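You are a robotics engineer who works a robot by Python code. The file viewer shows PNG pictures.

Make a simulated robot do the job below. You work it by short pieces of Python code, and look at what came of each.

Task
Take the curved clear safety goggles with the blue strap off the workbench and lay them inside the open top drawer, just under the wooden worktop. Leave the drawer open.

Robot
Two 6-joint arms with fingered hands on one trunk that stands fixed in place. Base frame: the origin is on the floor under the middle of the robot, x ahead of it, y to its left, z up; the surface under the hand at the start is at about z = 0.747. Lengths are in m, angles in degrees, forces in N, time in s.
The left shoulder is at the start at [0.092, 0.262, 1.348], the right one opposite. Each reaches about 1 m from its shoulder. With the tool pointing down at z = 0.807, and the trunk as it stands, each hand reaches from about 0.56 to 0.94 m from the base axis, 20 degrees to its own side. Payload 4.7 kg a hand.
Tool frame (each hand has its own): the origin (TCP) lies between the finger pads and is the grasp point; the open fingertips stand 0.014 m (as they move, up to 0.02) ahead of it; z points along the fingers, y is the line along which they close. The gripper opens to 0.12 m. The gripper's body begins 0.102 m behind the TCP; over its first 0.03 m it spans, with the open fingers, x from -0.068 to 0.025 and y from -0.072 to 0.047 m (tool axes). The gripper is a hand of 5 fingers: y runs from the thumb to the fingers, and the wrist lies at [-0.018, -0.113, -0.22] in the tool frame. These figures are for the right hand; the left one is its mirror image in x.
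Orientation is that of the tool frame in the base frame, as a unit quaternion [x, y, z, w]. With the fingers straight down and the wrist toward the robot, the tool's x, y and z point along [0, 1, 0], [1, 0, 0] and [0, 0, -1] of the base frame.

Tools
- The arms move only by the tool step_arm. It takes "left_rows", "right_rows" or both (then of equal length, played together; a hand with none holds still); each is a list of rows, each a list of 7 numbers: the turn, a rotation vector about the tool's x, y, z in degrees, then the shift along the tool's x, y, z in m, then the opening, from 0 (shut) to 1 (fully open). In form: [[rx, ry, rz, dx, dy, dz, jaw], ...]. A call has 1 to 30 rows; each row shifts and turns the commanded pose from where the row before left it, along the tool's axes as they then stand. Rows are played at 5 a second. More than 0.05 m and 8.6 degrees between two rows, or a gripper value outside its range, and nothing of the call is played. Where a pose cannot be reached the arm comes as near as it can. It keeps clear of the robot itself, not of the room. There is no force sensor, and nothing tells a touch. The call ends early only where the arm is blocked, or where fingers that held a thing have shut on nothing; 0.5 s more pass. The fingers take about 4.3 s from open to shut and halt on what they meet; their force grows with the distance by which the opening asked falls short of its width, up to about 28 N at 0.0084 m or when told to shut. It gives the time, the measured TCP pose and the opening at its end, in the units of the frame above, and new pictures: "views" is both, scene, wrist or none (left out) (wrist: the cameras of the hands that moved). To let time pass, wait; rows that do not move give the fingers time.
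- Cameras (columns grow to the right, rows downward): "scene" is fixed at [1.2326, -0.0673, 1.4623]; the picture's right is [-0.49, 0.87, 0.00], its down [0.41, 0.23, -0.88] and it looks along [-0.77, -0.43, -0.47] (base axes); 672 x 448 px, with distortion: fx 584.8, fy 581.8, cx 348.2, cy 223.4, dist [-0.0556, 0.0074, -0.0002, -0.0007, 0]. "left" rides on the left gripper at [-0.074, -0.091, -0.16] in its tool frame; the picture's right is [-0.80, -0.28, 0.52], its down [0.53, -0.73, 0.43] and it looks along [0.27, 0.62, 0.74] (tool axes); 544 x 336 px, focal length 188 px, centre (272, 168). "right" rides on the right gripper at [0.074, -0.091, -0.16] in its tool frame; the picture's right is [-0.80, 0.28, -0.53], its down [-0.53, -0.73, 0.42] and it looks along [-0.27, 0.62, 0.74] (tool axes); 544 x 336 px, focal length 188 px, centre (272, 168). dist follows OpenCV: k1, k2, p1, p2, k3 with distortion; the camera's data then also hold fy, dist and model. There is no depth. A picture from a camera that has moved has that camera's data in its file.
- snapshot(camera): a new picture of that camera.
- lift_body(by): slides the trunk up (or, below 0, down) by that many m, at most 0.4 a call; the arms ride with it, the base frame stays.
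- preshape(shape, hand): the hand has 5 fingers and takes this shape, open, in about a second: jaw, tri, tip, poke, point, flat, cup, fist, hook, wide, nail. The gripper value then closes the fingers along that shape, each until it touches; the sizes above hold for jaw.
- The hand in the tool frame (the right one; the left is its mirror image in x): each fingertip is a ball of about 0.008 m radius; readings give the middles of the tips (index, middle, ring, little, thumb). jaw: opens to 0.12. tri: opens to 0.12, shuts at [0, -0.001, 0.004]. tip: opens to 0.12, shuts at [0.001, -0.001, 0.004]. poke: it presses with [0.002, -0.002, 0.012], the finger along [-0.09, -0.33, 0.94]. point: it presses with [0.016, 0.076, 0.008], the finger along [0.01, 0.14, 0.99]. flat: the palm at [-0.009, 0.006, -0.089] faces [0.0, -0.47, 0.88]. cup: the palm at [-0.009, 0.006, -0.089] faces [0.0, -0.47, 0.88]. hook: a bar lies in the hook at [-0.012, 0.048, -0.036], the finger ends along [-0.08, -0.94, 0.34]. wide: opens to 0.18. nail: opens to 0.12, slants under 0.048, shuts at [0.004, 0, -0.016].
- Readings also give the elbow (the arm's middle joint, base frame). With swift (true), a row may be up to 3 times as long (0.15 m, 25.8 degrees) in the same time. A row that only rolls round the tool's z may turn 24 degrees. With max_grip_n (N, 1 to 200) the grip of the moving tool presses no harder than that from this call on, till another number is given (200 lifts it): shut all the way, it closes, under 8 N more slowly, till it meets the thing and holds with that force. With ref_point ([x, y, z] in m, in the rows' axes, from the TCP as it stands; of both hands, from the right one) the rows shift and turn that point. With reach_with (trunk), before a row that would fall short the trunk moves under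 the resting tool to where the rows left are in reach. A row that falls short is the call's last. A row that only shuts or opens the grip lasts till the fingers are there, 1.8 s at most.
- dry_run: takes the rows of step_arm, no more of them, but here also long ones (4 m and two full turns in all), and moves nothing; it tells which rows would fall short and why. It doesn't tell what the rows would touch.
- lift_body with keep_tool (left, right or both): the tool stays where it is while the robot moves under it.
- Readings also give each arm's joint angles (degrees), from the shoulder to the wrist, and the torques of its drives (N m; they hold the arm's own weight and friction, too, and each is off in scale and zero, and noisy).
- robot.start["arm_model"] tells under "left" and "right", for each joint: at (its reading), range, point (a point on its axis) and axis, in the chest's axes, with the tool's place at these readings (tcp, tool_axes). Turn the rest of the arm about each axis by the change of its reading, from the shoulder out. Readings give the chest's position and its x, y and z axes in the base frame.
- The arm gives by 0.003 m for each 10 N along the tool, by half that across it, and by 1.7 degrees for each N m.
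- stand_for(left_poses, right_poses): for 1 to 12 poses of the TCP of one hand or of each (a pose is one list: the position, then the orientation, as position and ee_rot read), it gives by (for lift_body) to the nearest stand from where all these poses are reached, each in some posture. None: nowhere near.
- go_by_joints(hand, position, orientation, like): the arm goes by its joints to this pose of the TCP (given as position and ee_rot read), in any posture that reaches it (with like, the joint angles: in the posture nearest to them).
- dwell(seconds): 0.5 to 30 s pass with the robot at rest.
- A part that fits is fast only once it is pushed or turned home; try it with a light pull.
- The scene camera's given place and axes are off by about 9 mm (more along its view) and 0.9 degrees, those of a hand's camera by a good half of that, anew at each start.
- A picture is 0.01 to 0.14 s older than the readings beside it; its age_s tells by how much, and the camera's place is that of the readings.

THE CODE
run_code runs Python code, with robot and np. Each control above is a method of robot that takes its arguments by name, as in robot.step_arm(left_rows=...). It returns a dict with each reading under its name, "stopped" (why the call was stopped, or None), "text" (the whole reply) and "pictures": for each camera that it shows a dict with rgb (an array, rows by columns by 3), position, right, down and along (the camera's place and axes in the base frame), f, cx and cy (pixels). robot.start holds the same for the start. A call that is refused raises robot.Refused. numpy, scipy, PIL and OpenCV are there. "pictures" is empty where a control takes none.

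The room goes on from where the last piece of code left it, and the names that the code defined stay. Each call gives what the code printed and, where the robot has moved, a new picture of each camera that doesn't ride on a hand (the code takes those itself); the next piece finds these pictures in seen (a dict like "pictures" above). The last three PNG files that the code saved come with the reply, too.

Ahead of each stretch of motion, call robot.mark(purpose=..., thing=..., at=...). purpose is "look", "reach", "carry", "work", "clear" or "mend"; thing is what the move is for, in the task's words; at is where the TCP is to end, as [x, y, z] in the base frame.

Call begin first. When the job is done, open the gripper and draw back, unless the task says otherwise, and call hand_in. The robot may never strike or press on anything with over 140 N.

Request:
begin()

```text
The code runs in /workdir/runs/start0.
clock: 0.0
left_position: [0.7292, -0.106, 1.2477]
left_ee_rot: [0.707, 0.707, 0.0, -0.002]
left_grip_width: 0.1195
left_shape: jaw
left_fingertips: [[-0.0075, 0.0676, 0.0046], [0.013, 0.0677, 0.005], [0.0333, 0.0686, 0.0002], [0.0516, 0.0672, -0.0212], [0.0004, -0.0693, 0.003]]
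left_joint angles: [75.8, -16.0, 0.0, 76.0, -14.0, -112.6, 25.1]
left_joint torques: [27.97, 1.47, -0.64, 5.0, -0.07, 1.45, 0.25]
left_elbow: [0.4469, 0.0587, 1.2253]
right_position: [0.462, -0.5391, 1.0571]
right_ee_rot: [0.707, 0.707, 0.0, -0.001]
right_grip_width: 0.1196
right_shape: jaw
right_fingertips: [[0.007, 0.0686, 0.004], [-0.0135, 0.0674, 0.0052], [-0.0331, 0.0692, 0.0004], [-0.0509, 0.0664, -0.0223], [0.0003, -0.0695, 0.0031]]
right_joint angles: [-24.7, 106.2, 0.0, 126.5, 53.2, -33.7, 58.1]
right_joint torques: [7.96, 15.77, -0.33, -1.41, -0.66, 0.72, -0.23]
right_elbow: [0.0894, -0.6791, 1.4412]
trunk travel left (down, up): [-0.808, 0.132]
chest position: [0.0045, -0.0041, 1.3311]
chest axes: [[1.0, 0.0004, -0.0037], [-0.0004, 1.0, 0.0031], [0.0037, -0.0031, 1.0]]
at 0 s; pictures: scene
```

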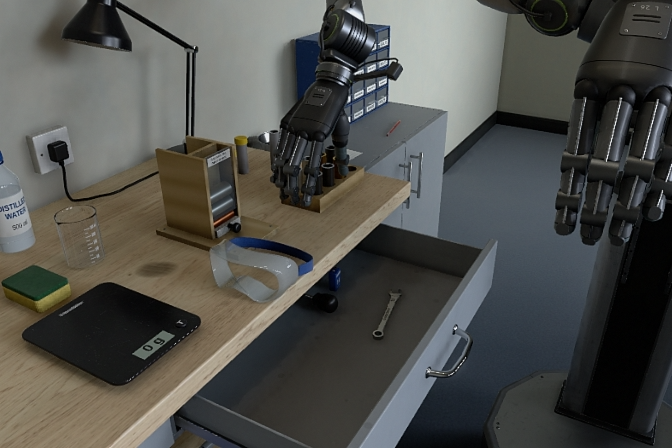

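```python
from PIL import Image
import json
print(robot.start.keys())
for k,v in robot.start.items():
    if k not in('pictures','text'): print(k,v)
pics={}
for c in ['scene','left','right']:
    r=robot.snapshot(camera=c)
    p=r['pictures'][c]; pics[c]=p
    print(c,{k:v for k,v in p.items() if k!='rgb'})
    im=Image.fromarray(p['rgb']); im=im.resize((im.width*2,im.height*2),Image.LANCZOS); im.save(c+'0.png')
```

```text
dict_keys(['stopped', 'text', 'clock', 'left_position', 'left_ee_rot', 'left_grip_width', 'left_shape', 'left_fingertips', 'left_joint angles', 'left_joint torques', 'left_elbow', 'right_position', 'right_ee_rot', 'right_grip_width', 'right_shape', 'right_fingertips', 'right_joint angles', 'right_joint torques', 'right_elbow', 'trunk travel left (down, up)', 'chest position', 'chest axes', 'pictures', 'arm_model'])
stopped None
clock 0.0
left_position [0.7292, -0.106, 1.2477]
left_ee_rot [0.707, 0.707, 0.0, -0.002]
left_grip_width 0.1195
left_shape jaw
left_fingertips [[-0.0075, 0.0676, 0.0046], [0.013, 0.0677, 0.005], [0.0333, 0.0686, 0.0002], [0.0516, 0.0672, -0.0212], [0.0004, -0.0693, 0.003]]
left_joint angles [75.8, -16.0, 0.0, 76.0, -14.0, -112.6, 25.1]
left_joint torques [27.97, 1.47, -0.64, 5.0, -0.07, 1.45, 0.25]
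left_elbow [0.4469, 0.0587, 1.2253]
right_position [0.462, -0.5391, 1.0571]
right_ee_rot [0.707, 0.707, 0.0, -0.001]
right_grip_width 0.1196
right_shape jaw
right_fingertips [[0.007, 0.0686, 0.004], [-0.0135, 0.0674, 0.0052], [-0.0331, 0.0692, 0.0004], [-0.0509, 0.0664, -0.0223], [0.0003, -0.0695, 0.0031]]
right_joint angles [-24.7, 106.2, 0.0, 126.5, 53.2, -33.7, 58.1]
right_joint torques [7.96, 15.77, -0.33, -1.41, -0.66, 0.72, -0.23]
right_elbow [0.0894, -0.6791, 1.4412]
trunk travel left (down, up) [-0.808, 0.132]
chest position [0.0045, -0.0041, 1.3311]
chest axes [[1.0, 0.0004, -0.0037], [-0.0004, 1.0, 0.0031], [0.0037, -0.0031, 1.0]]
arm_model {'left': {'at': [75.83, -15.99, 0.0, 75.98, -14.05, -112.62, 25.12], 'range': [[-66.0, 170.0], [-23.0, 147.0], [0.0, 0.0], [2.0, 144.0], [-164.0, 164.0], [-115.0, 115.0], [-172.0, 172.0]], 'point': [[0.0651, 0.1954, 0.0], [0.0867, 0.266, 0.0159], [0.1908, 0.2067, -0.0293], [0.4416, 0.059, -0.1047], [0.5102, 0.0063, -0.0381], [0.6057, -0.0796, 0.1426], [0.6391, -0.0798, 0.0989]], 'axis': [[0.0011, -0.9563, -0.2925], [0.2413, -0.2837, 0.9281], [0.0, 0.0, 0.0], [-0.5301, -0.8396, -0.1187], [-0.431, 0.3874, -0.815], [-0.3371, -0.9069, -0.2529], [-0.6068, 0.0039, 0.7948]], 'slides': [False, False, False, False, False, False, False], 'tcp': [0.7205, -0.0986, -0.0769], 'tool_axes': [[-0.0004, 1.0, -0.0053], [1.0, 0.0005, 0.0063], [0.0063, -0.0053, -1.0]]}, 'right': {'at': [-24.68, 106.17, 0.0, 126.46, 53.21, -33.71, 58.14], 'range': [[-66.0, 170.0], [-23.0, 147.0], [0.0, 0.0], [2.0, 144.0], [-164.0, 164.0], [-115.0, 115.0], [-172.0, 172.0]], 'point': [[0.0651, -0.1871, 0.0012], [0.0558, -0.2621, 0.0033], [0.0547, -0.3849, 0.0396], [0.0816, -0.6756, 0.1113], [0.1758, -0.654, 0.0604], [0.3392, -0.5498, -0.0474], [0.3726, -0.55, -0.0911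]], 'axis': [[-0.0011, -0.9544, 0.2985], [-0.9101, 0.1246, 0.3952], [0.0, 0.0, 0.0], [0.4143, 0.2542, 0.8739], [0.737, 0.4698, -0.486], [0.6758, -0.5249, 0.5175], [0.6064, -0.0032, -0.7951]], 'slides': [False, False, False, False, False, False, False], 'tcp': [0.4539, -0.5329, -0.2671], 'tool_axes': [[-0.0009, 1.0, -0.0047], [1.0, 0.0009, 0.0058], [0.0058, -0.0047, -1.0]]}}
scene {'position': array([ 1.2326, -0.0673,  1.4623]), 'right': array([-0.4868,  0.8735,  0.    ]), 'down': array([ 0.4087,  0.2278, -0.8838]), 'along': array([-0.772 , -0.4302, -0.4679]), 'f': 584.8, 'cx': 348.2, 'cy': 223.4, 'fy': 581.8, 'dist': array([-0.0556,  0.0074, -0.0002, -0.0007,  0.    ]), 'model': 'radial', 'age_s': 0.092}
left {'position': array([ 0.6395, -0.1806,  1.409 ]), 'right': array([-0.2791, -0.8045, -0.5242]), 'down': array([-0.733 ,  0.5311, -0.4249]), 'along': array([ 0.6203,  0.2658, -0.738 ]), 'f': 188.4, 'cx': 272.0, 'cy': 168.0, 'age_s': 0.035}
right {'position': array([ 0.3723, -0.465 ,  1.2181]), 'right': array([ 0.2803, -0.8035,  0.5251]), 'down': array([-0.7322, -0.5327, -0.4244]), 'along': array([ 0.6208, -0.2655, -0.7377]), 'f': 188.4, 'cx': 272.0, 'cy': 168.0, 'age_s': 0.048}
at 0 s; pictures: scene0.png, left0.png, right0.png
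```

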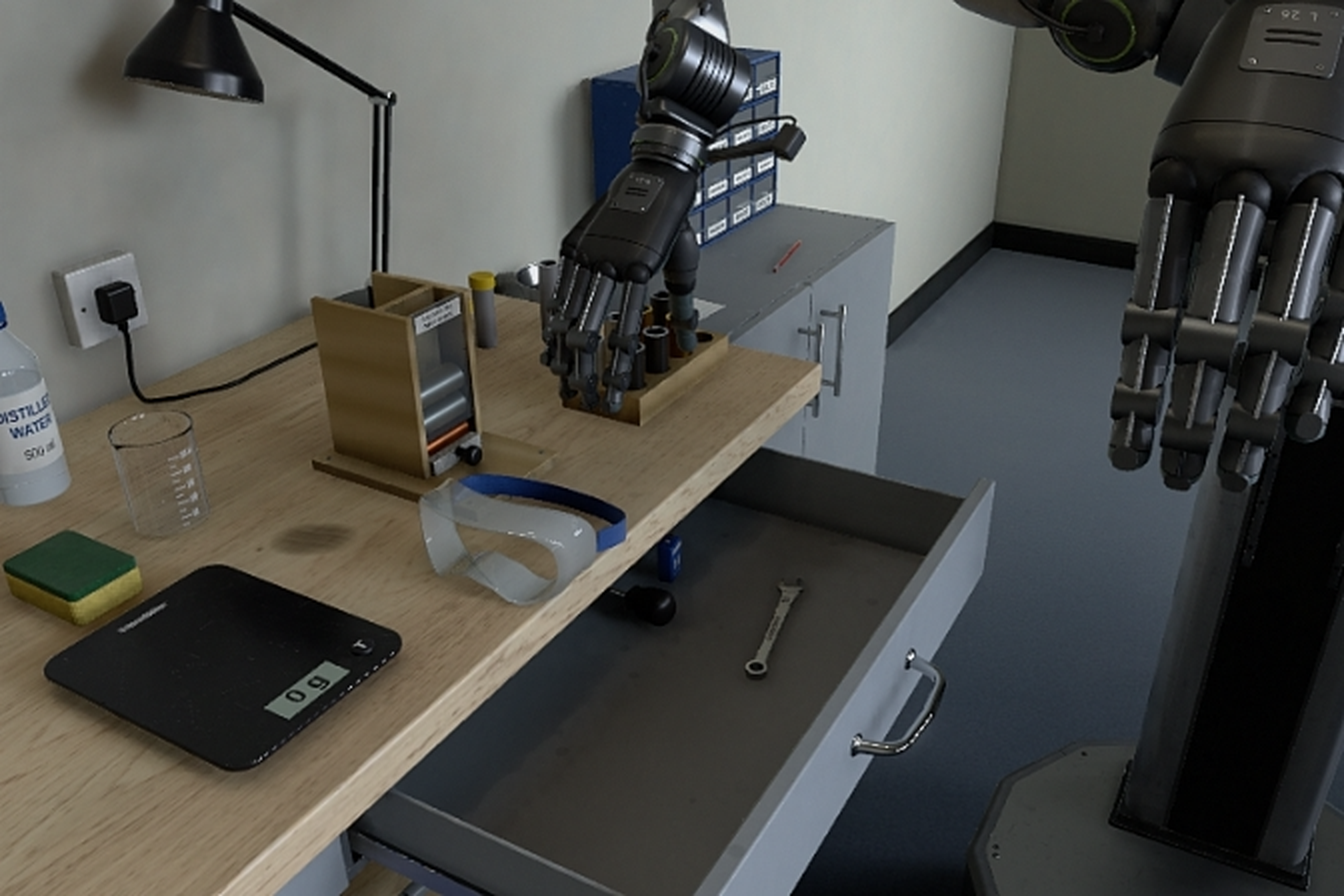

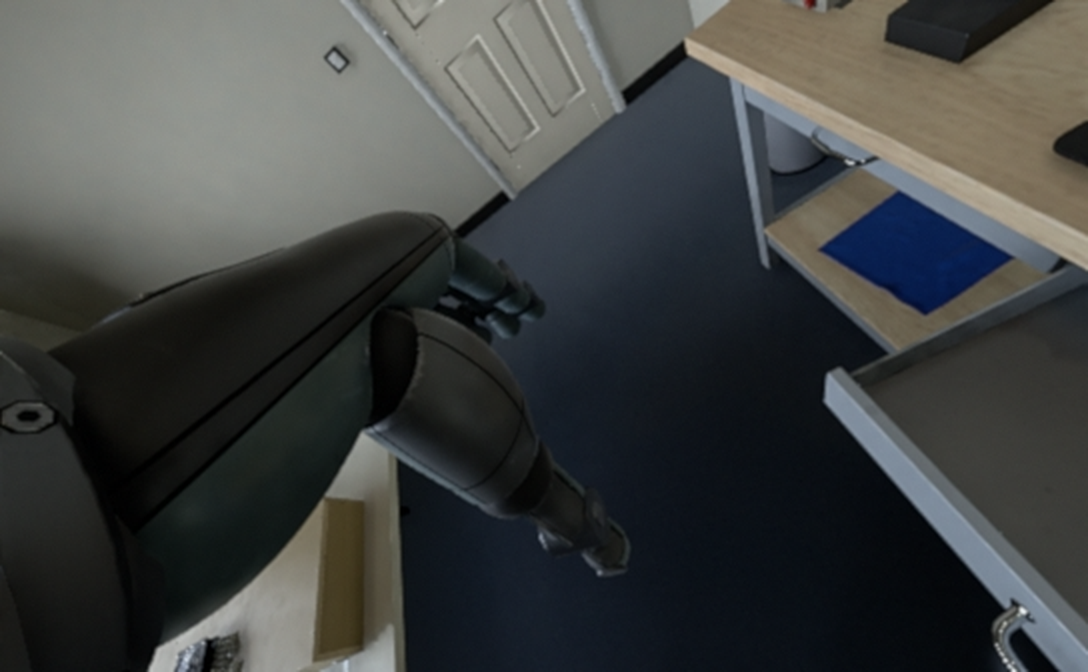

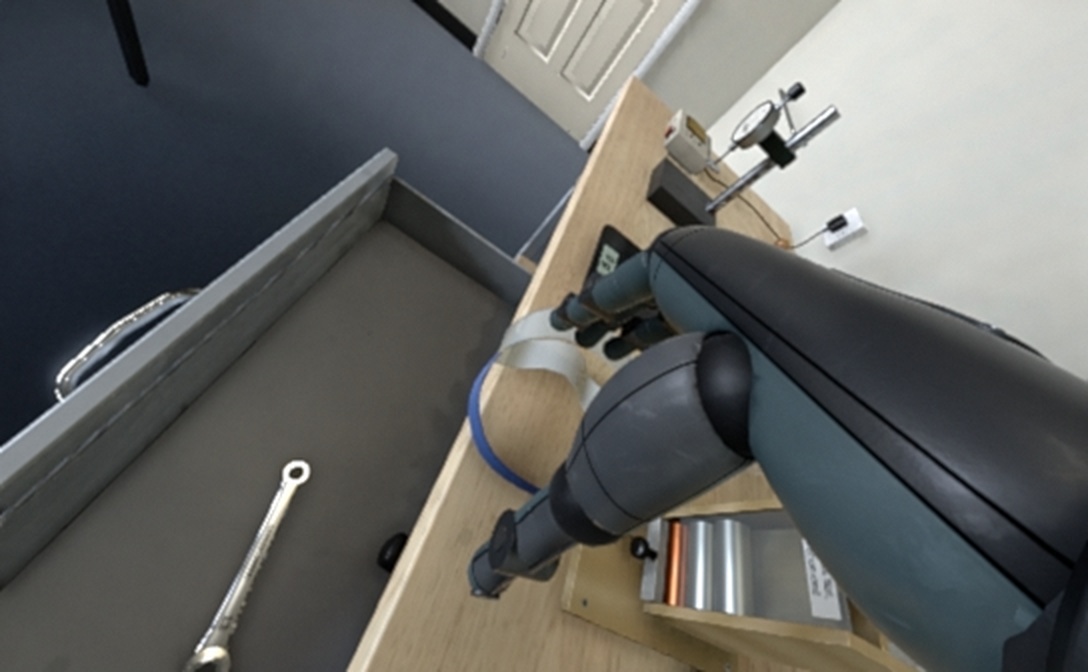

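```python
import cv2
from scipy.spatial.transform import Rotation as Rot
def ray(p,u,v):
    if 'dist' in p:
        K=np.array([[p['f'],0,p['cx']],[0,p['fy'],p['cy']],[0,0,1]])
        x,y=cv2.undistortPoints(np.array([[[u,v]]],float),K,np.array(p['dist']))[0,0]
    else:
        x,y=(u-p['cx'])/p['f'],(v-p['cy'])/p['f']
    d=x*np.array(p['right'])+y*np.array(p['down'])+np.array(p['along'])
    return np.array(p['position']),d/np.linalg.norm(d)
def onz(p,u,v,z):
    o,d=ray(p,u,v); return o+d*(z-o[2])/d[2]
def proj(p,P):
    q=np.array(P)-p['position']; x,y,z=q@p['right'],q@p['down'],q@p['along']
    x/=z;y/=z
    if 'dist' in p:
        k1,k2,p1,p2,k3=p['dist']; r2=x*x+y*y; s=1+k1*r2+k2*r2*r2
        x,y=x*s+2*p1*x*y+p2*(r2+2*x*x), y*s+p1*(r2+2*y*y)+2*p2*x*y
        return np.array([p['f']*x+p['cx'],p['fy']*y+p['cy']])
    return np.array([p['f']*x+p['cx'],p['f']*y+p['cy']])
def tri(*obs):
    A=np.zeros((3,3));b=np.zeros(3);rs=[]
    for p,u,v in obs:
        o,d=ray(p,u,v);M=np.eye(3)-np.outer(d,d);A+=M;b+=M@o;rs.append((o,M))
    X=np.linalg.solve(A,b)
    return X.round(4),[round(float(np.linalg.norm(M@(X-o))),4) for o,M in rs]
def crop(p,box,s,name,grid=20):
    from PIL import ImageDraw
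    im=Image.fromarray(p['rgb']).crop(box); im=im.resize((im.width*s,im.height*s),Image.BICUBIC)
    d=ImageDraw.Draw(im)
    for u in range((box[0]//grid+1)*grid,box[2],grid):
        x=(u-box[0]+.5)*s; d.line([(x,0),(x,8)],fill='yellow'); d.text((x+2,8),str(u),fill='yellow')
    for v in range((box[1]//grid+1)*grid,box[3],grid):
        y=(v-box[1]+.5)*s; d.line([(0,y),(8,y)],fill='yellow'); d.text((10,y-4),str(v),fill='yellow')
    im.save(name); return im
S,L,R=pics['scene'],pics['left'],pics['right']
print('wrench ring',tri((S,378,334),(R,148,236)))
print('drawer front far corner top',tri((L,418,186),(R,194,75)))
print('knob',tri((S,235,228),(R,320,273.5)))
print('table corner',tri((L,343,20),(R,317,38)))
crop(S,(190,215,340,320),8,'a.png',10)
crop(R,(210,130,340,270),7,'b.png',10)
```

```text
wrench ring (array([ 0.4375, -0.4418,  0.76  ]), [0.0035, 0.0035])
drawer front far corner top (array([ 0.7867, -0.3144,  0.868 ]), [0.0077, 0.0077])
knob (array([ 0.4722, -0.7382,  0.9245]), [0.0038, 0.0038])
table corner (array([ 1.5437, -0.5554,  0.9073]), [0.0035, 0.0035])
at 0 s; pictures: a.png, b.png
```

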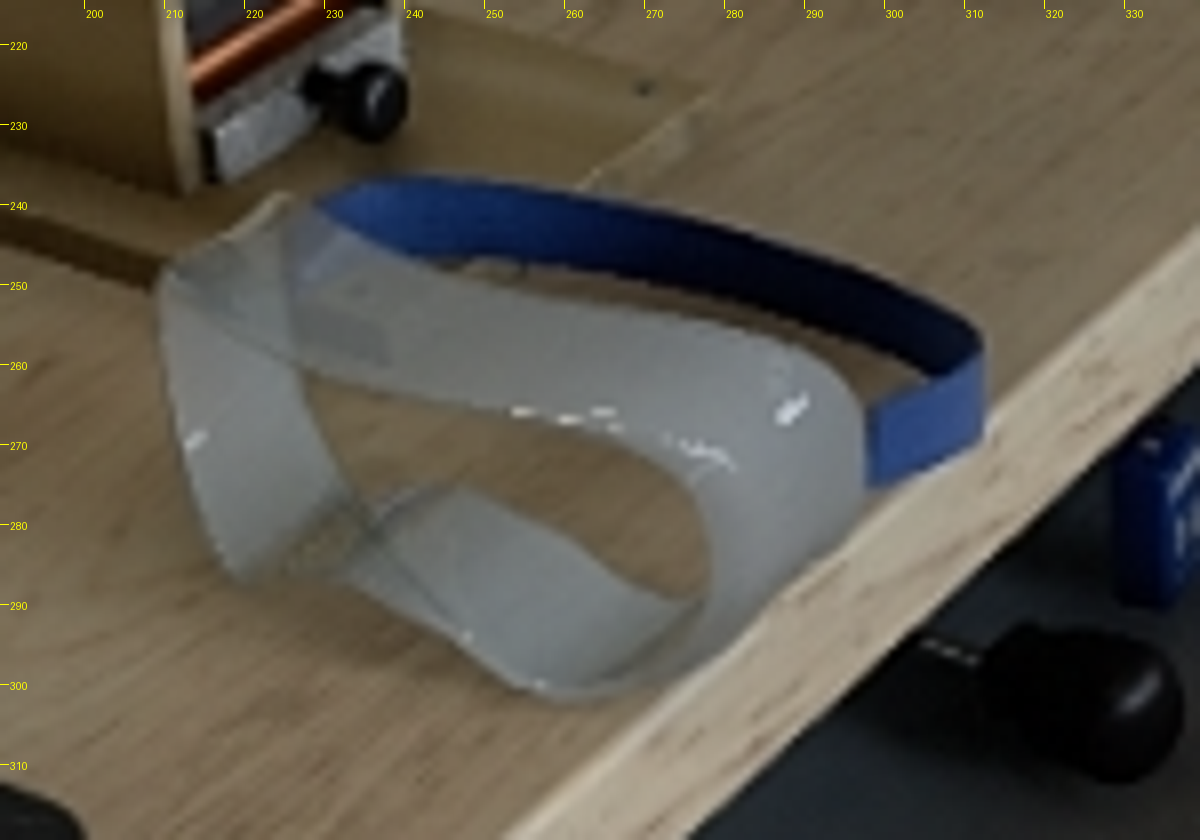

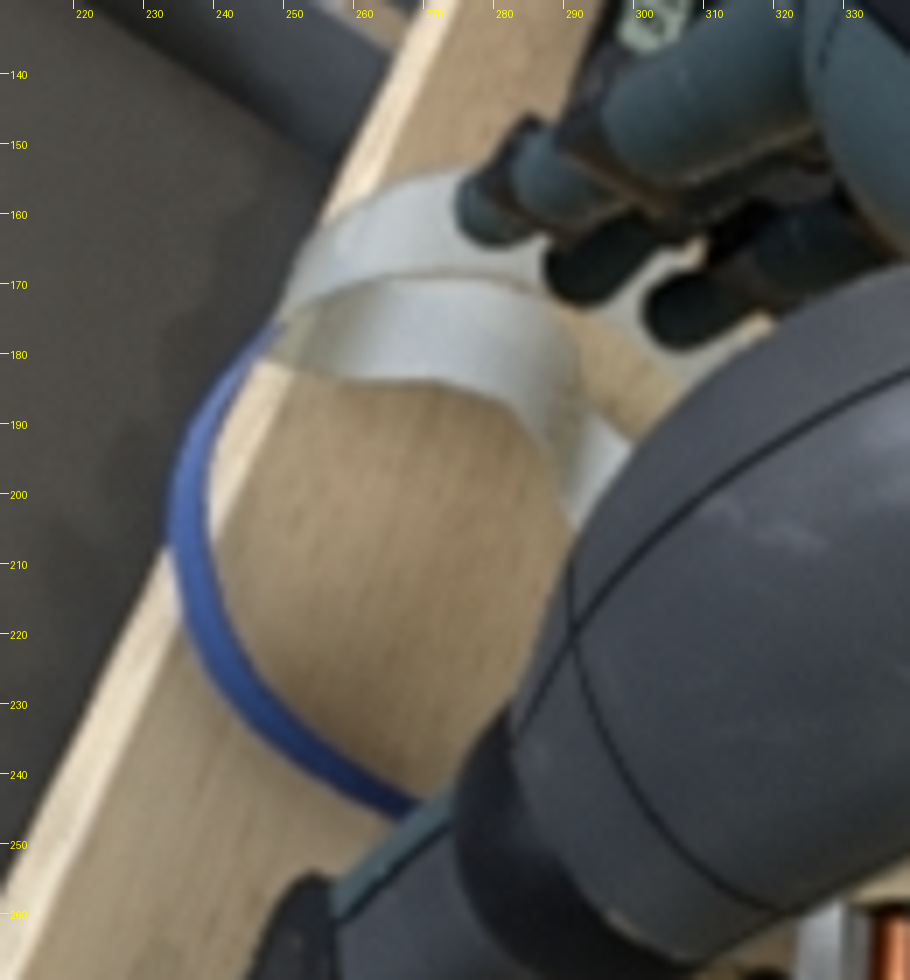

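```python
np.set_printoptions(precision=4,suppress=True)
print('base screw',tri((S,270,225.5),(R,292.5,301.5)))
print('base corner',tri((S,278.5,226),(R,281,304)))
print('display',tri((S,154,345),(R,304,130)))
for z in (0.89,0.90,0.91):
    print(z,'edge S',onz(S,410,182,z),onz(S,110,447,z),onz(S,280,294.5,z),' R',onz(R,317,39,z),onz(R,182,335,z),onz(R,245,195,z))
for z in (0.86,0.87):
    print('drawer top',z,[onz(S,u,v,z) for u,v in [(492,241),(496,241),(482,249),(381,224),(195,395),(290,447),(345,447)]],[onz(R,u,v,z) for u,v in [(194,75),(198,78),(198,89),(265,137),(0,240)]])
for z in (0.747,0.755):
    print('floor',z,[onz(S,u,v,z) for u,v in [(463,277),(358,248),(378,334),(396,291),(328,303),(335,288)]],[onz(R,u,v,z) for u,v in [(191,110),(257,154),(0,296),(148,236),(103,331),(197,276)]])
print('strap near end top',tri((S,298,265),(R,249,175.5)))
for z in (0.90,):
    print('gog bottom',[onz(S,u,v,z) for u,v in [(260,302),(219,287),(277,290)]],[onz(R,u,v,z) for u,v in [(260,183),(275,184),(291,205)]])
for z in (0.94,0.95,0.96,0.97):
    print('gog top',z,[onz(S,u,v,z)[:2] for u,v in [(228,261),(255,266),(270,270),(230,241),(245,248),(280,255)]],[onz(R,u,v,z)[:2] for u,v in [(255,161),(272,154),(260,170),(280,169),(290,175)]])
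    print('strap top',z,[onz(S,u,v,z)[:2] for u,v in [(229,240),(242,236.5),(270,240),(295,247),(312,257),(298,265)]],[onz(R,u,v,z)[:2] for u,v in [(249,175),(234,200),(240,228),(255,241),(268,247)]])
```

```text
base screw (array([ 0.4146, -0.6968,  0.9139]), [0.0044, 0.0044])
base corner (array([ 0.406 , -0.6799,  0.9118]), [0.0068, 0.0068])
display (array([ 0.802 , -0.6212,  0.9229]), [0.0016, 0.0016])
0.89 edge S [ 0.0276 -0.5676  0.89  ] [ 0.9437 -0.5618  0.89  ] [ 0.5718 -0.5683  0.89  ]  R [ 1.5851 -0.5595  0.89  ] [ 0.3333 -0.5501  0.89  ] [ 0.5509 -0.5501  0.89  ]
0.9 edge S [ 0.0487 -0.5589  0.9   ] [ 0.9487 -0.5531  0.9   ] [ 0.5834 -0.5596  0.9   ]  R [ 1.5481 -0.5566  0.9   ] [ 0.3345 -0.5475  0.9   ] [ 0.5455 -0.5475  0.9   ]
0.91 edge S [ 0.0697 -0.5501  0.91  ] [ 0.9538 -0.5445  0.91  ] [ 0.5949 -0.5508  0.91  ]  R [ 1.5112 -0.5538  0.91  ] [ 0.3357 -0.5449  0.91  ] [ 0.54   -0.5449  0.91  ]
drawer top 0.86 [array([ 0.1616, -0.3201,  0.86  ]), array([ 0.1575, -0.3127,  0.86  ]), array([ 0.204 , -0.3282,  0.86  ]), array([ 0.2062, -0.5567,  0.86  ]), array([ 0.8025, -0.5561,  0.86  ]), array([ 0.813 , -0.3864,  0.86  ]), array([ 0.7786, -0.3249,  0.86  ])] [array([ 0.7883, -0.3065,  0.86  ]), array([ 0.788 , -0.3179,  0.86  ]), array([ 0.7546, -0.3372,  0.86  ]), array([ 0.7531, -0.5421,  0.86  ]), array([ 0.3585, -0.3158,  0.86  ])]
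drawer top 0.87 [array([ 0.1794, -0.3159,  0.87  ]), array([ 0.1754, -0.3086,  0.87  ]), array([ 0.2211, -0.3239,  0.87  ]), array([ 0.2233, -0.5486,  0.87  ]), array([ 0.8096, -0.548 ,  0.87  ]), array([ 0.82  , -0.3811,  0.87  ]), array([ 0.7861, -0.3206,  0.87  ])] [array([ 0.7767, -0.3109,  0.87  ]), array([ 0.7764, -0.322 ,  0.87  ]), array([ 0.7439, -0.3407,  0.87  ]), array([ 0.7424, -0.5399,  0.87  ]), array([ 0.3589, -0.3199,  0.87  ])]
floor 0.747 [array([ 0.1522, -0.376 ,  0.747 ]), array([ 0.1526, -0.642 ,  0.747 ]), array([ 0.4243, -0.4519,  0.747 ]), array([ 0.2747, -0.4836,  0.747 ]), array([ 0.3834, -0.5886,  0.747 ]), array([ 0.3284, -0.6038,  0.747 ])] [array([ 0.7828, -0.327 ,  0.747 ]), array([ 0.7835, -0.567 ,  0.747 ]), array([ 0.298 , -0.3244,  0.747 ]), array([ 0.4378, -0.4379,  0.747 ]), array([ 0.2933, -0.4667,  0.747 ]), array([ 0.4077, -0.5644,  0.747 ])]
floor 0.755 [array([ 0.1643, -0.3725,  0.755 ]), array([ 0.1647, -0.6355,  0.755 ]), array([ 0.4334, -0.4476,  0.755 ]), array([ 0.2854, -0.479 ,  0.755 ]), array([ 0.3929, -0.5827,  0.755 ]), array([ 0.3385, -0.5978,  0.755 ])] [array([ 0.7758, -0.3293,  0.755 ]), array([ 0.7765, -0.5653,  0.755 ]), array([ 0.2993, -0.3268,  0.755 ]), array([ 0.4367, -0.4384,  0.755 ]), array([ 0.2947, -0.4667,  0.755 ]), array([ 0.4071, -0.5627,  0.755 ])]
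strap near end top (array([ 0.5579, -0.532 ,  0.9501]), [0.0055, 0.0055])
gog bottom [array([ 0.6171, -0.5758,  0.9   ]), array([ 0.6161, -0.6634,  0.9   ]), array([ 0.5749, -0.5717,  0.9   ])] [array([ 0.5875, -0.5665,  0.9   ]), array([ 0.6063, -0.5995,  0.9   ]), array([ 0.5816, -0.6518,  0.9   ])]
gog top 0.94 [array([ 0.5909, -0.6594]), array([ 0.5813, -0.6094]), array([ 0.5792, -0.58  ]), array([ 0.5347, -0.701 ]), array([ 0.5415, -0.6615]), array([ 0.5311, -0.5935])] [array([ 0.5974, -0.5276]), array([ 0.6382, -0.554 ]), array([ 0.5857, -0.5439]), array([ 0.616 , -0.5822]), array([ 0.6176, -0.6082])]
strap top 0.94 [array([ 0.5327, -0.7049]), array([ 0.5107, -0.6925]), array([ 0.4963, -0.6399]), array([ 0.4953, -0.5862]), array([ 0.5097, -0.5415]), array([ 0.5433, -0.5481])] [array([ 0.5626, -0.5287]), array([ 0.5059, -0.5239]), array([ 0.4706, -0.5513]), array([ 0.4636, -0.582 ]), array([ 0.4647, -0.6066])]
gog top 0.95 [array([ 0.6031, -0.6481]), array([ 0.5937, -0.599 ]), array([ 0.5917, -0.5702]), array([ 0.5481, -0.6888]), array([ 0.5547, -0.6501]), array([ 0.5445, -0.5834])] [array([ 0.5893, -0.5254]), array([ 0.6286, -0.5508]), array([ 0.578, -0.541]), array([ 0.6072, -0.578 ]), array([ 0.6088, -0.603 ])]
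strap top 0.95 [array([ 0.5461, -0.6927]), array([ 0.5245, -0.6805]), array([ 0.5104, -0.6289]), array([ 0.5094, -0.5762]), array([ 0.5236, -0.5324]), array([ 0.5565, -0.5389])] [array([ 0.5557, -0.5264]), array([ 0.5011, -0.5218]), array([ 0.4671, -0.5482]), array([ 0.4603, -0.5778]), array([ 0.4613, -0.6015])]
gog top 0.96 [array([ 0.6154, -0.6368]), array([ 0.6062, -0.5886]), array([ 0.6042, -0.5604]), array([ 0.5614, -0.6767]), array([ 0.568 , -0.6388]), array([ 0.558 , -0.5733])] [array([ 0.5812, -0.5231]), array([ 0.6191, -0.5476]), array([ 0.5703, -0.5382]), array([ 0.5984, -0.5738]), array([ 0.6   , -0.5979])]
strap top 0.96 [array([ 0.5595, -0.6805]), array([ 0.5384, -0.6685]), array([ 0.5245, -0.6179]), array([ 0.5236, -0.5663]), array([ 0.5374, -0.5233]), array([ 0.5697, -0.5297])] [array([ 0.5489, -0.5241]), array([ 0.4963, -0.5197]), array([ 0.4635, -0.5451]), array([ 0.4571, -0.5736]), array([ 0.458 , -0.5964])]
gog top 0.97 [array([ 0.6277, -0.6254]), array([ 0.6187, -0.5782]), array([ 0.6167, -0.5505]), array([ 0.5748, -0.6646]), array([ 0.5812, -0.6274]), array([ 0.5714, -0.5632])] [array([ 0.5731, -0.5209]), array([ 0.6095, -0.5444]), array([ 0.5627, -0.5354]), array([ 0.5897, -0.5696]), array([ 0.5911, -0.5927])]
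strap top 0.97 [array([ 0.5729, -0.6683]), array([ 0.5522, -0.6566]), array([ 0.5386, -0.607 ]), array([ 0.5377, -0.5564]), array([ 0.5512, -0.5142]), array([ 0.5829, -0.5205])] [array([ 0.542 , -0.5218]), array([ 0.4915, -0.5175]), array([ 0.46 , -0.542]), array([ 0.4538, -0.5694]), array([ 0.4547, -0.5913])]
at 0 s; pictures: none, as the robot has not moved
```

```python
def avg(c,n=6):
    ps=[robot.snapshot(camera=c)['pictures'][c] for _ in range(n)]
    p=dict(ps[0]); p['rgb']=np.mean([q['rgb'].astype(float) for q in ps],0).round().astype(np.uint8); return p
S=avg('scene');R=avg('right');L=avg('left')
crop(S,(255,130,375,220),9,'a.png',10)
crop(S,(540,170,672,260),8,'b.png',10)
crop(R,(220,220,400,336),7,'c.png',10)
```

```text
at 0 s; pictures: a.png, b.png, c.png
```

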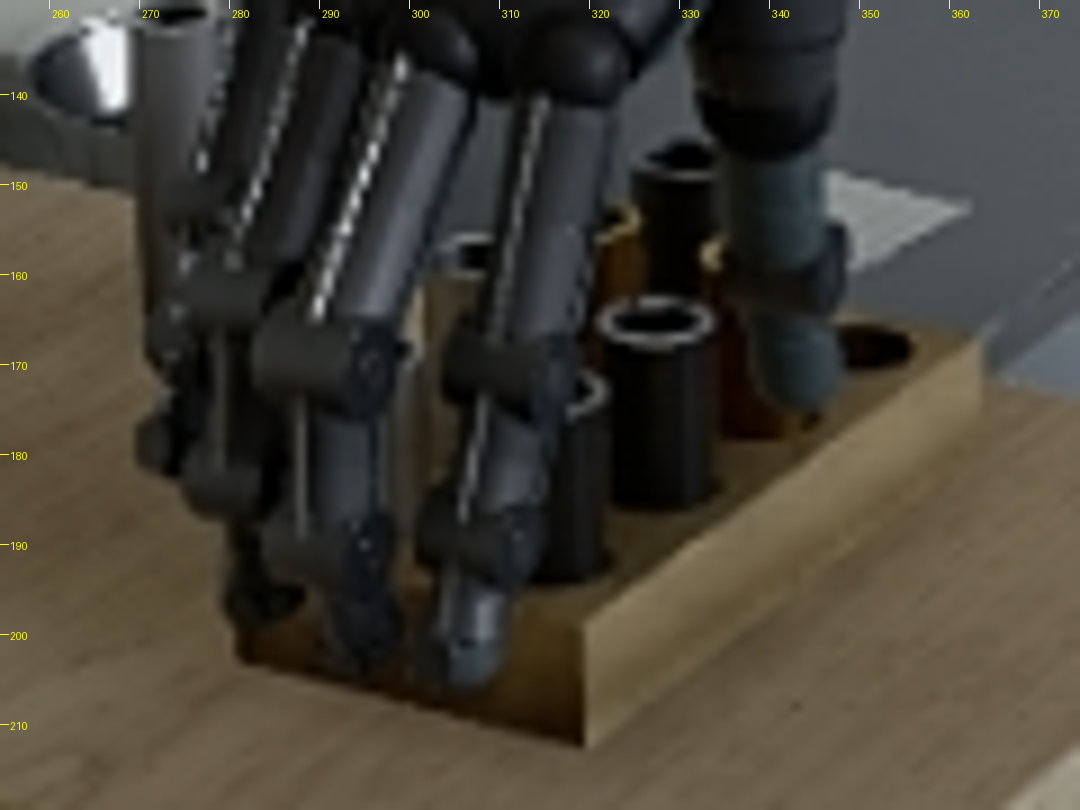

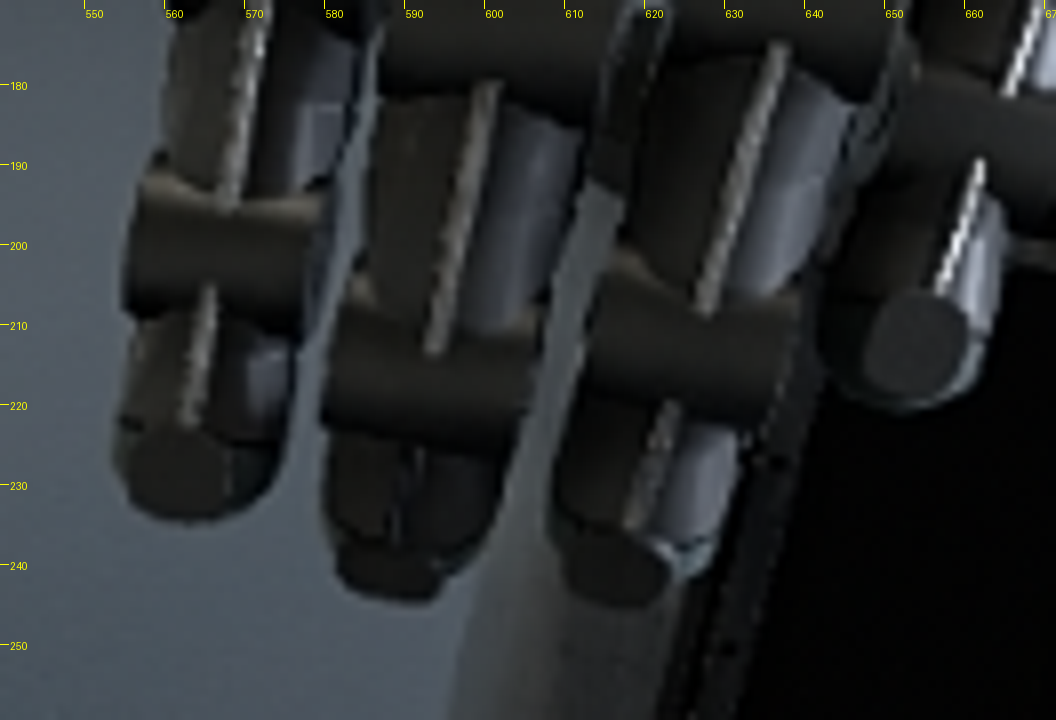

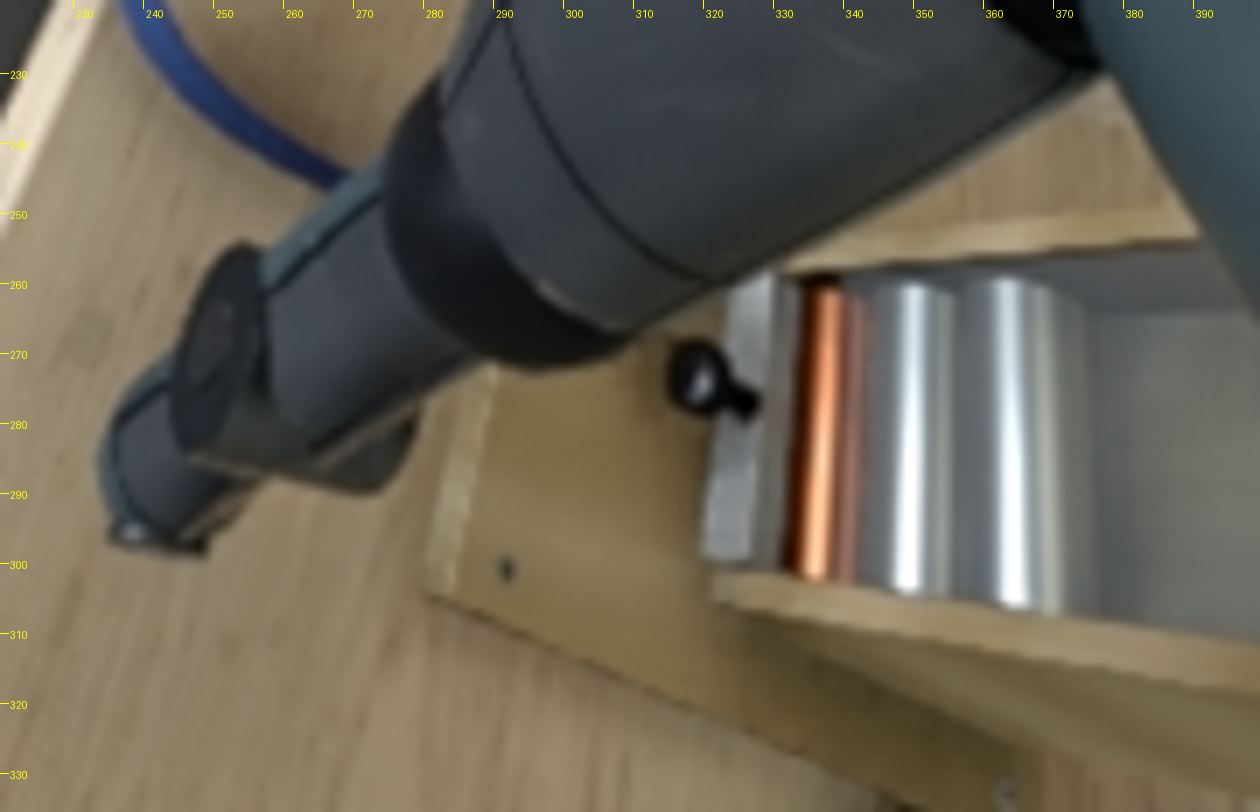

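```python
st=robot.start
def tips(st,h):
    return np.array(st[h+'_position'])+Rot.from_quat(st[h+'_ee_rot']).apply(np.array(st[h+'_fingertips']))
for h in ('right','left'):
    print(h,[proj(S,t).round(1) for t in tips(st,h)])
print([proj(R,t).round(1) for t in tips(st,'right')])
print([proj(L,t).round(1) for t in tips(st,'left')])
crop(S,(300,170,510,390),5,'a.png',10)
crop(R,(0,60,280,336),4,'b.png',20)
crop(L,(330,0,544,336),4,'c.png',20)
```

```text
right [array([307.9, 204. ]), array([297.7, 201.7]), array([286.8, 197. ]), array([278. , 181.5]), array([346.6, 173.2])]
left [array([565.3, 230. ]), array([592. , 236.5]), array([620.6, 237.8]), array([653.2, 217.4]), array([601.3, 171.4])]
[array([281.2, 160. ]), array([293. , 169.7]), array([307.1, 175.1]), array([329.8, 177.1]), array([246. , 283.8])]
[array([263.4, 160.8]), array([251. , 169.5]), array([236.6, 175.6]), array([214.3, 177.2]), array([296.5, 284. ])]
at 0 s; pictures: a.png, b.png, c.png
```

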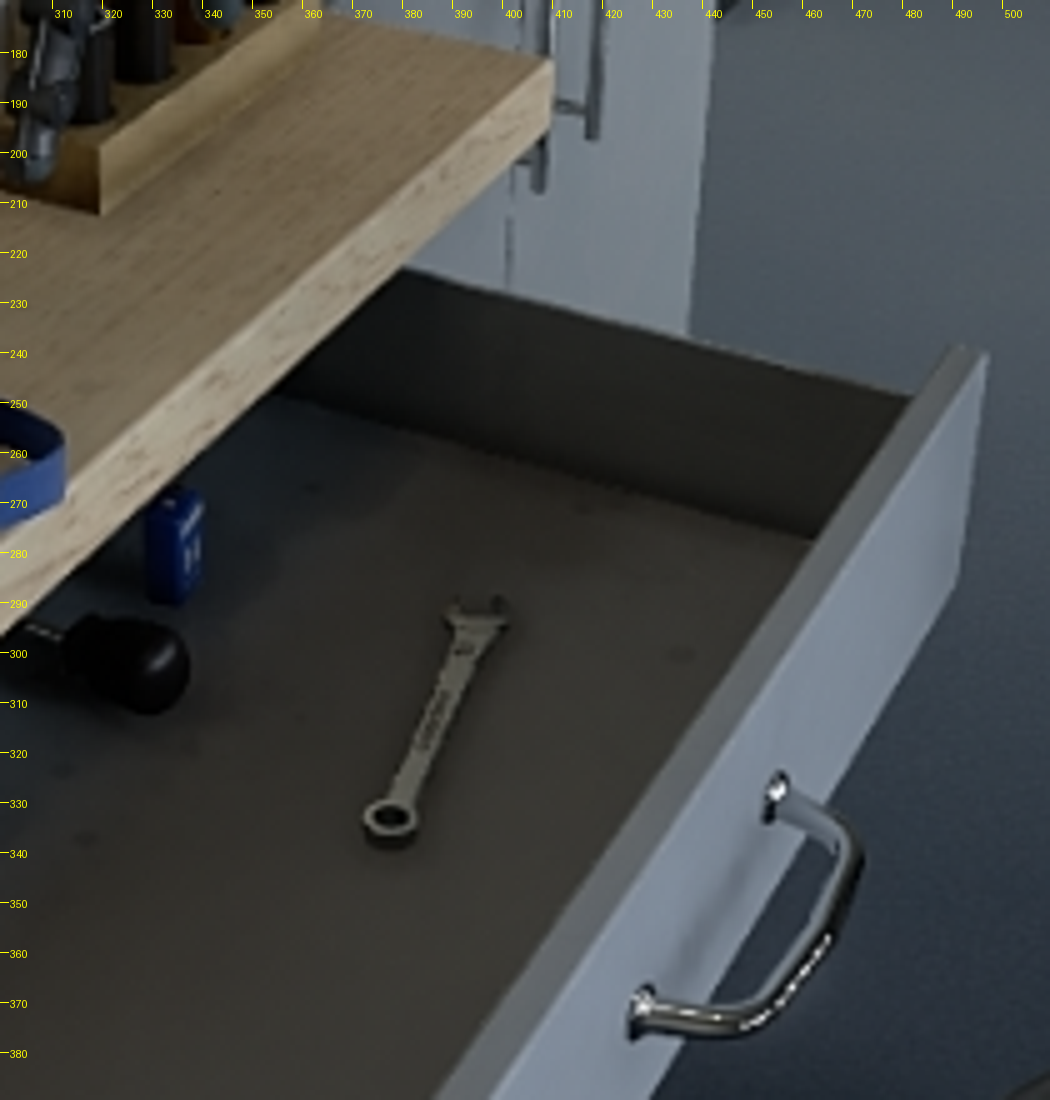

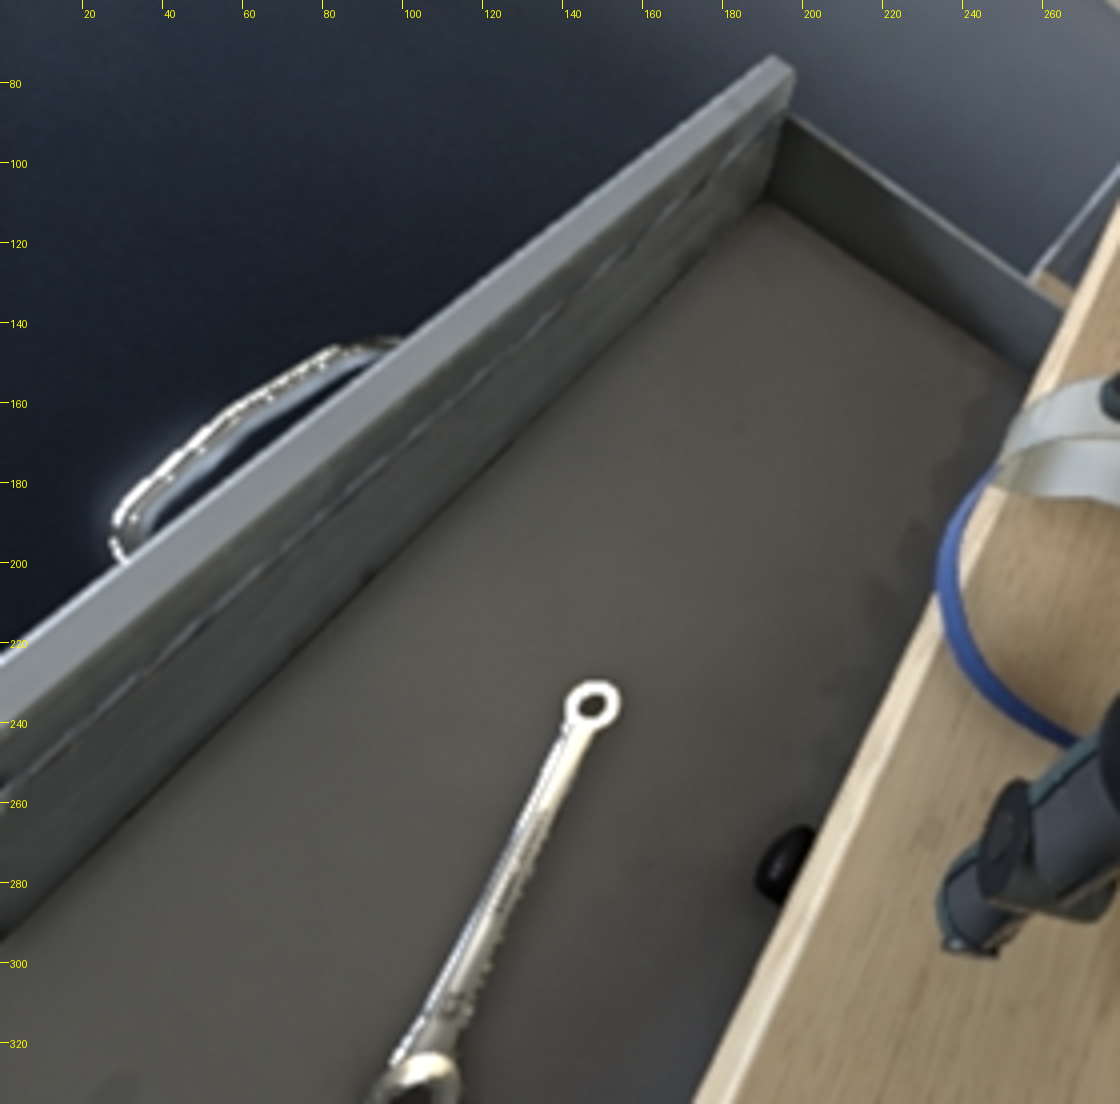

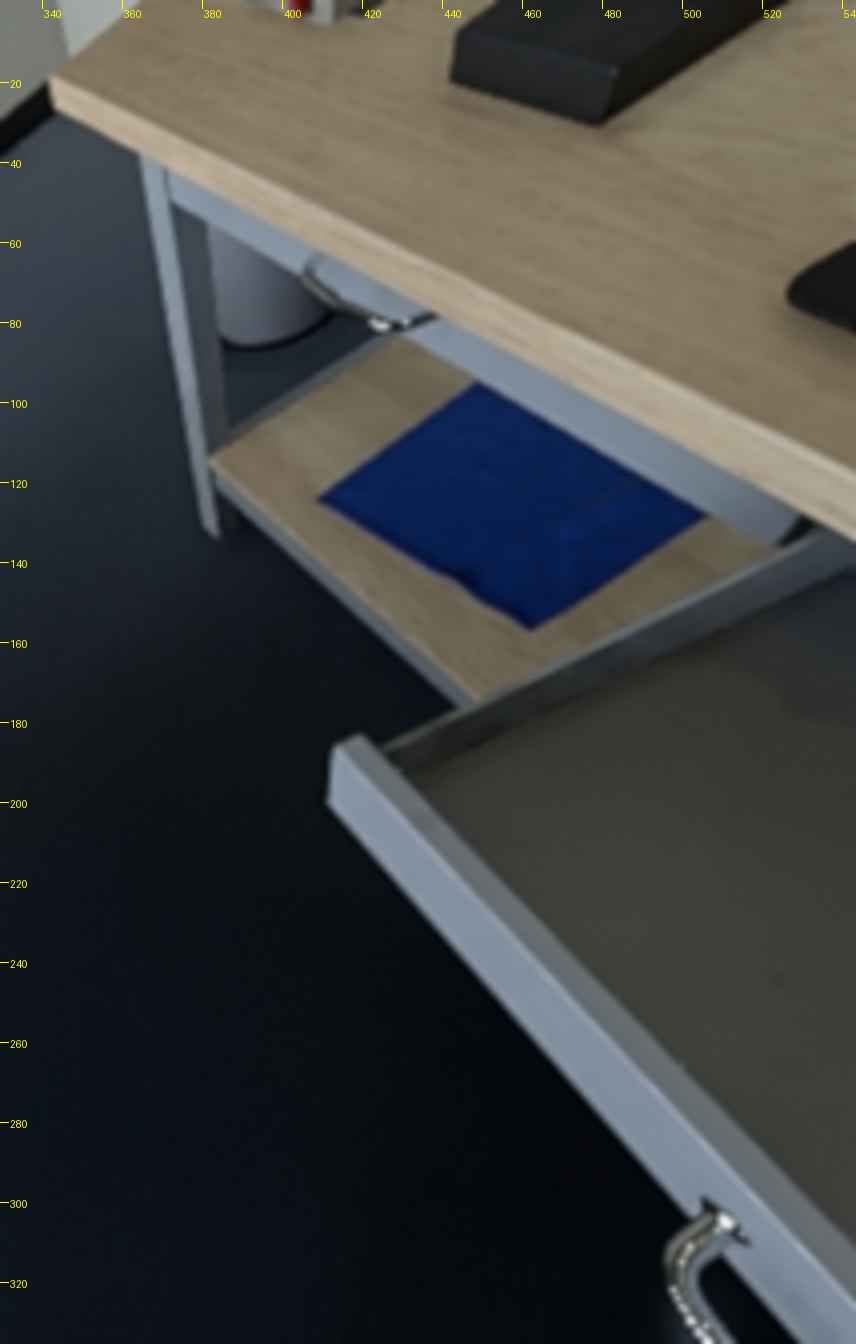

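```python
from scipy.optimize import least_squares
def adj(p,d):
    q=dict(p); M=np.array([p['right'],p['down'],p['along']]).T
    M2=M@Rot.from_rotvec(d[3:6]).as_matrix()
    q['position']=np.array(p['position'])+M@d[:3]; q['right'],q['down'],q['along']=M2.T; return q
tr,tl=tips(st,'right'),tips(st,'left')
known=[(0,tr[0],306,201.3),(0,tr[1],295,199),(0,tr[2],284,194.5),(0,tr[4],343.3,171),(0,tl[0],564,224.5),(0,tl[1],590.5,232),(0,tl[2],619,233),(0,tl[3],652,211),
(1,tr[0],280.5,159),(1,tr[1],293,167.5),(1,tr[2],307,174),(1,tr[4],244.5,284)]
feats=[[(0,377.5,333),(1,147.5,235.5)],[(0,236,227),(1,319.5,273.3)],[(0,270,225.5),(1,292,300.7)],[(1,192.5,73),(2,413,186)],[(1,198,77.5),(2,419.5,183)],[(2,342,18.5),(1,317,38)],[(0,427.5,371.5),(2,510.5,304.5)],[(0,154,345),(1,304,130)]]
lines=[[(0,410,181.5),(0,300,279),(0,110,447),(1,317,38),(1,182,335),(2,342,18.5),(2,543,119)],
[(0,489.5,238.5),(0,386,389),(1,198,77.5),(1,0,243),(2,419.5,183),(2,543,309)],
[(0,497,240.5),(0,398,389),(1,192.5,73),(1,0,224),(2,413,186),(2,543,326)]]
C0=[S,R,L]
x0=np.r_[np.zeros(18),np.concatenate([tri(*[(C0[c],u,v) for c,u,v in f])[0] for f in feats]),[-.55,.9,-.325,.865,-.31,.865,0]]
def res(x):
    C=[adj(C0[i],x[6*i:6*i+6]) for i in range(3)];r=[]
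    for i,s in enumerate((1,.55,.55)):
        r+=list(x[6*i:6*i+3]/(.006*s))+list(x[6*i+3:6*i+6]/np.radians(.6*s))
    for c,P,u,v in known: r+=list((proj(C[c],P)-[u,v])/1.2)
    for j,f in enumerate(feats):
        for c,u,v in f: r+=list((proj(C[c],x[18+3*j:21+3*j])-[u,v])/.7)
    k=18+3*len(feats)
    for j,l in enumerate(lines):
        P=np.array([.5,x[k+2*j],x[k+2*j+1]]);D=np.array([1,x[-1],0])
        for c,u,v in l:
            o,d=ray(C[c],u,v);n=np.cross(P-o,D);n/=np.linalg.norm(n);r.append(n@d*C[c]['f']/.8)
    return np.array(r)
so=least_squares(res,x0,x_scale=.01);x=so.x
print(x[:18].reshape(3,6),x[18:-7].reshape(-1,3),x[-7:],so.fun.round(1),sep='\n')
dS,dR,dL=x[:6],x[6:12],x[12:18]
S1,R1,L1=adj(S,dS),adj(R,dR),adj(L,dL)
print('strap near end top',tri((S1,298,265),(R1,249,175.5)))
def enh(p):
    q=dict(p);q['rgb']=np.clip((p['rgb'].astype(float)-40)*1.9,0,255).astype(np.uint8);return q
crop(enh(S),(200,225,325,310),10,'a.png',10)
crop(R,(225,140,330,255),9,'b.png',10)
```

```text
[[-0.0026  0.0017  0.0004 -0.0031  0.0072  0.0049]
 [ 0.0004  0.0008  0.0032 -0.0047  0.0028 -0.0016]
 [-0.0017  0.0055 -0.     -0.0065 -0.0018  0.0065]]
[[ 0.4371 -0.4414  0.7555]
 [ 0.4701 -0.7332  0.9253]
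 [ 0.4144 -0.6935  0.9123]
 [ 0.7918 -0.3057  0.8568]
 [ 0.7916 -0.3215  0.8557]
 [ 1.5675 -0.5605  0.8924]
 [ 0.5384 -0.3026  0.8001]
 [ 0.7998 -0.622   0.9194]]
[-0.552   0.8953 -0.3211  0.8561 -0.3053  0.8564 -0.0044]
[-0.4  0.3  0.1 -0.3  0.7  0.5  0.1  0.2  1.  -0.8  0.5 -0.3 -0.5  1.7
 -0.  -1.1 -0.3  1.1 -0.7  0.1 -0.1  0.1 -0.  -0.1  0.2 -0.5 -0.   0.4
  0.1 -0.5  0.2 -0.5 -0.3  0.7 -0.  -0.5 -0.5  0.7 -0.3 -0.2 -0.2  0.1
  0.4  0.   0.3  0.1  0.1  0.1  0.2 -0.   0.3  0.2  0.3  0.   0.5 -0.1
 -0.1  0.5  0.5 -0.1 -0.1  0.5  0.  -0.1 -0.2  0.   0.   0.   0.  -0.
 -0.3 -0.3 -0.8 -0.   0.2  0.1 -0.1  0.7 -0.2  0.2 -0.4 -0.  -0.1 -0.4
  0.2 -0.2  0.5 -0.4  0.3 -0.5  0.4 -0.1 -0.1]
strap near end top (array([ 0.557 , -0.5319,  0.9465]), [0.0018, 0.0018])
at 0 s; pictures: a.png, b.png
```

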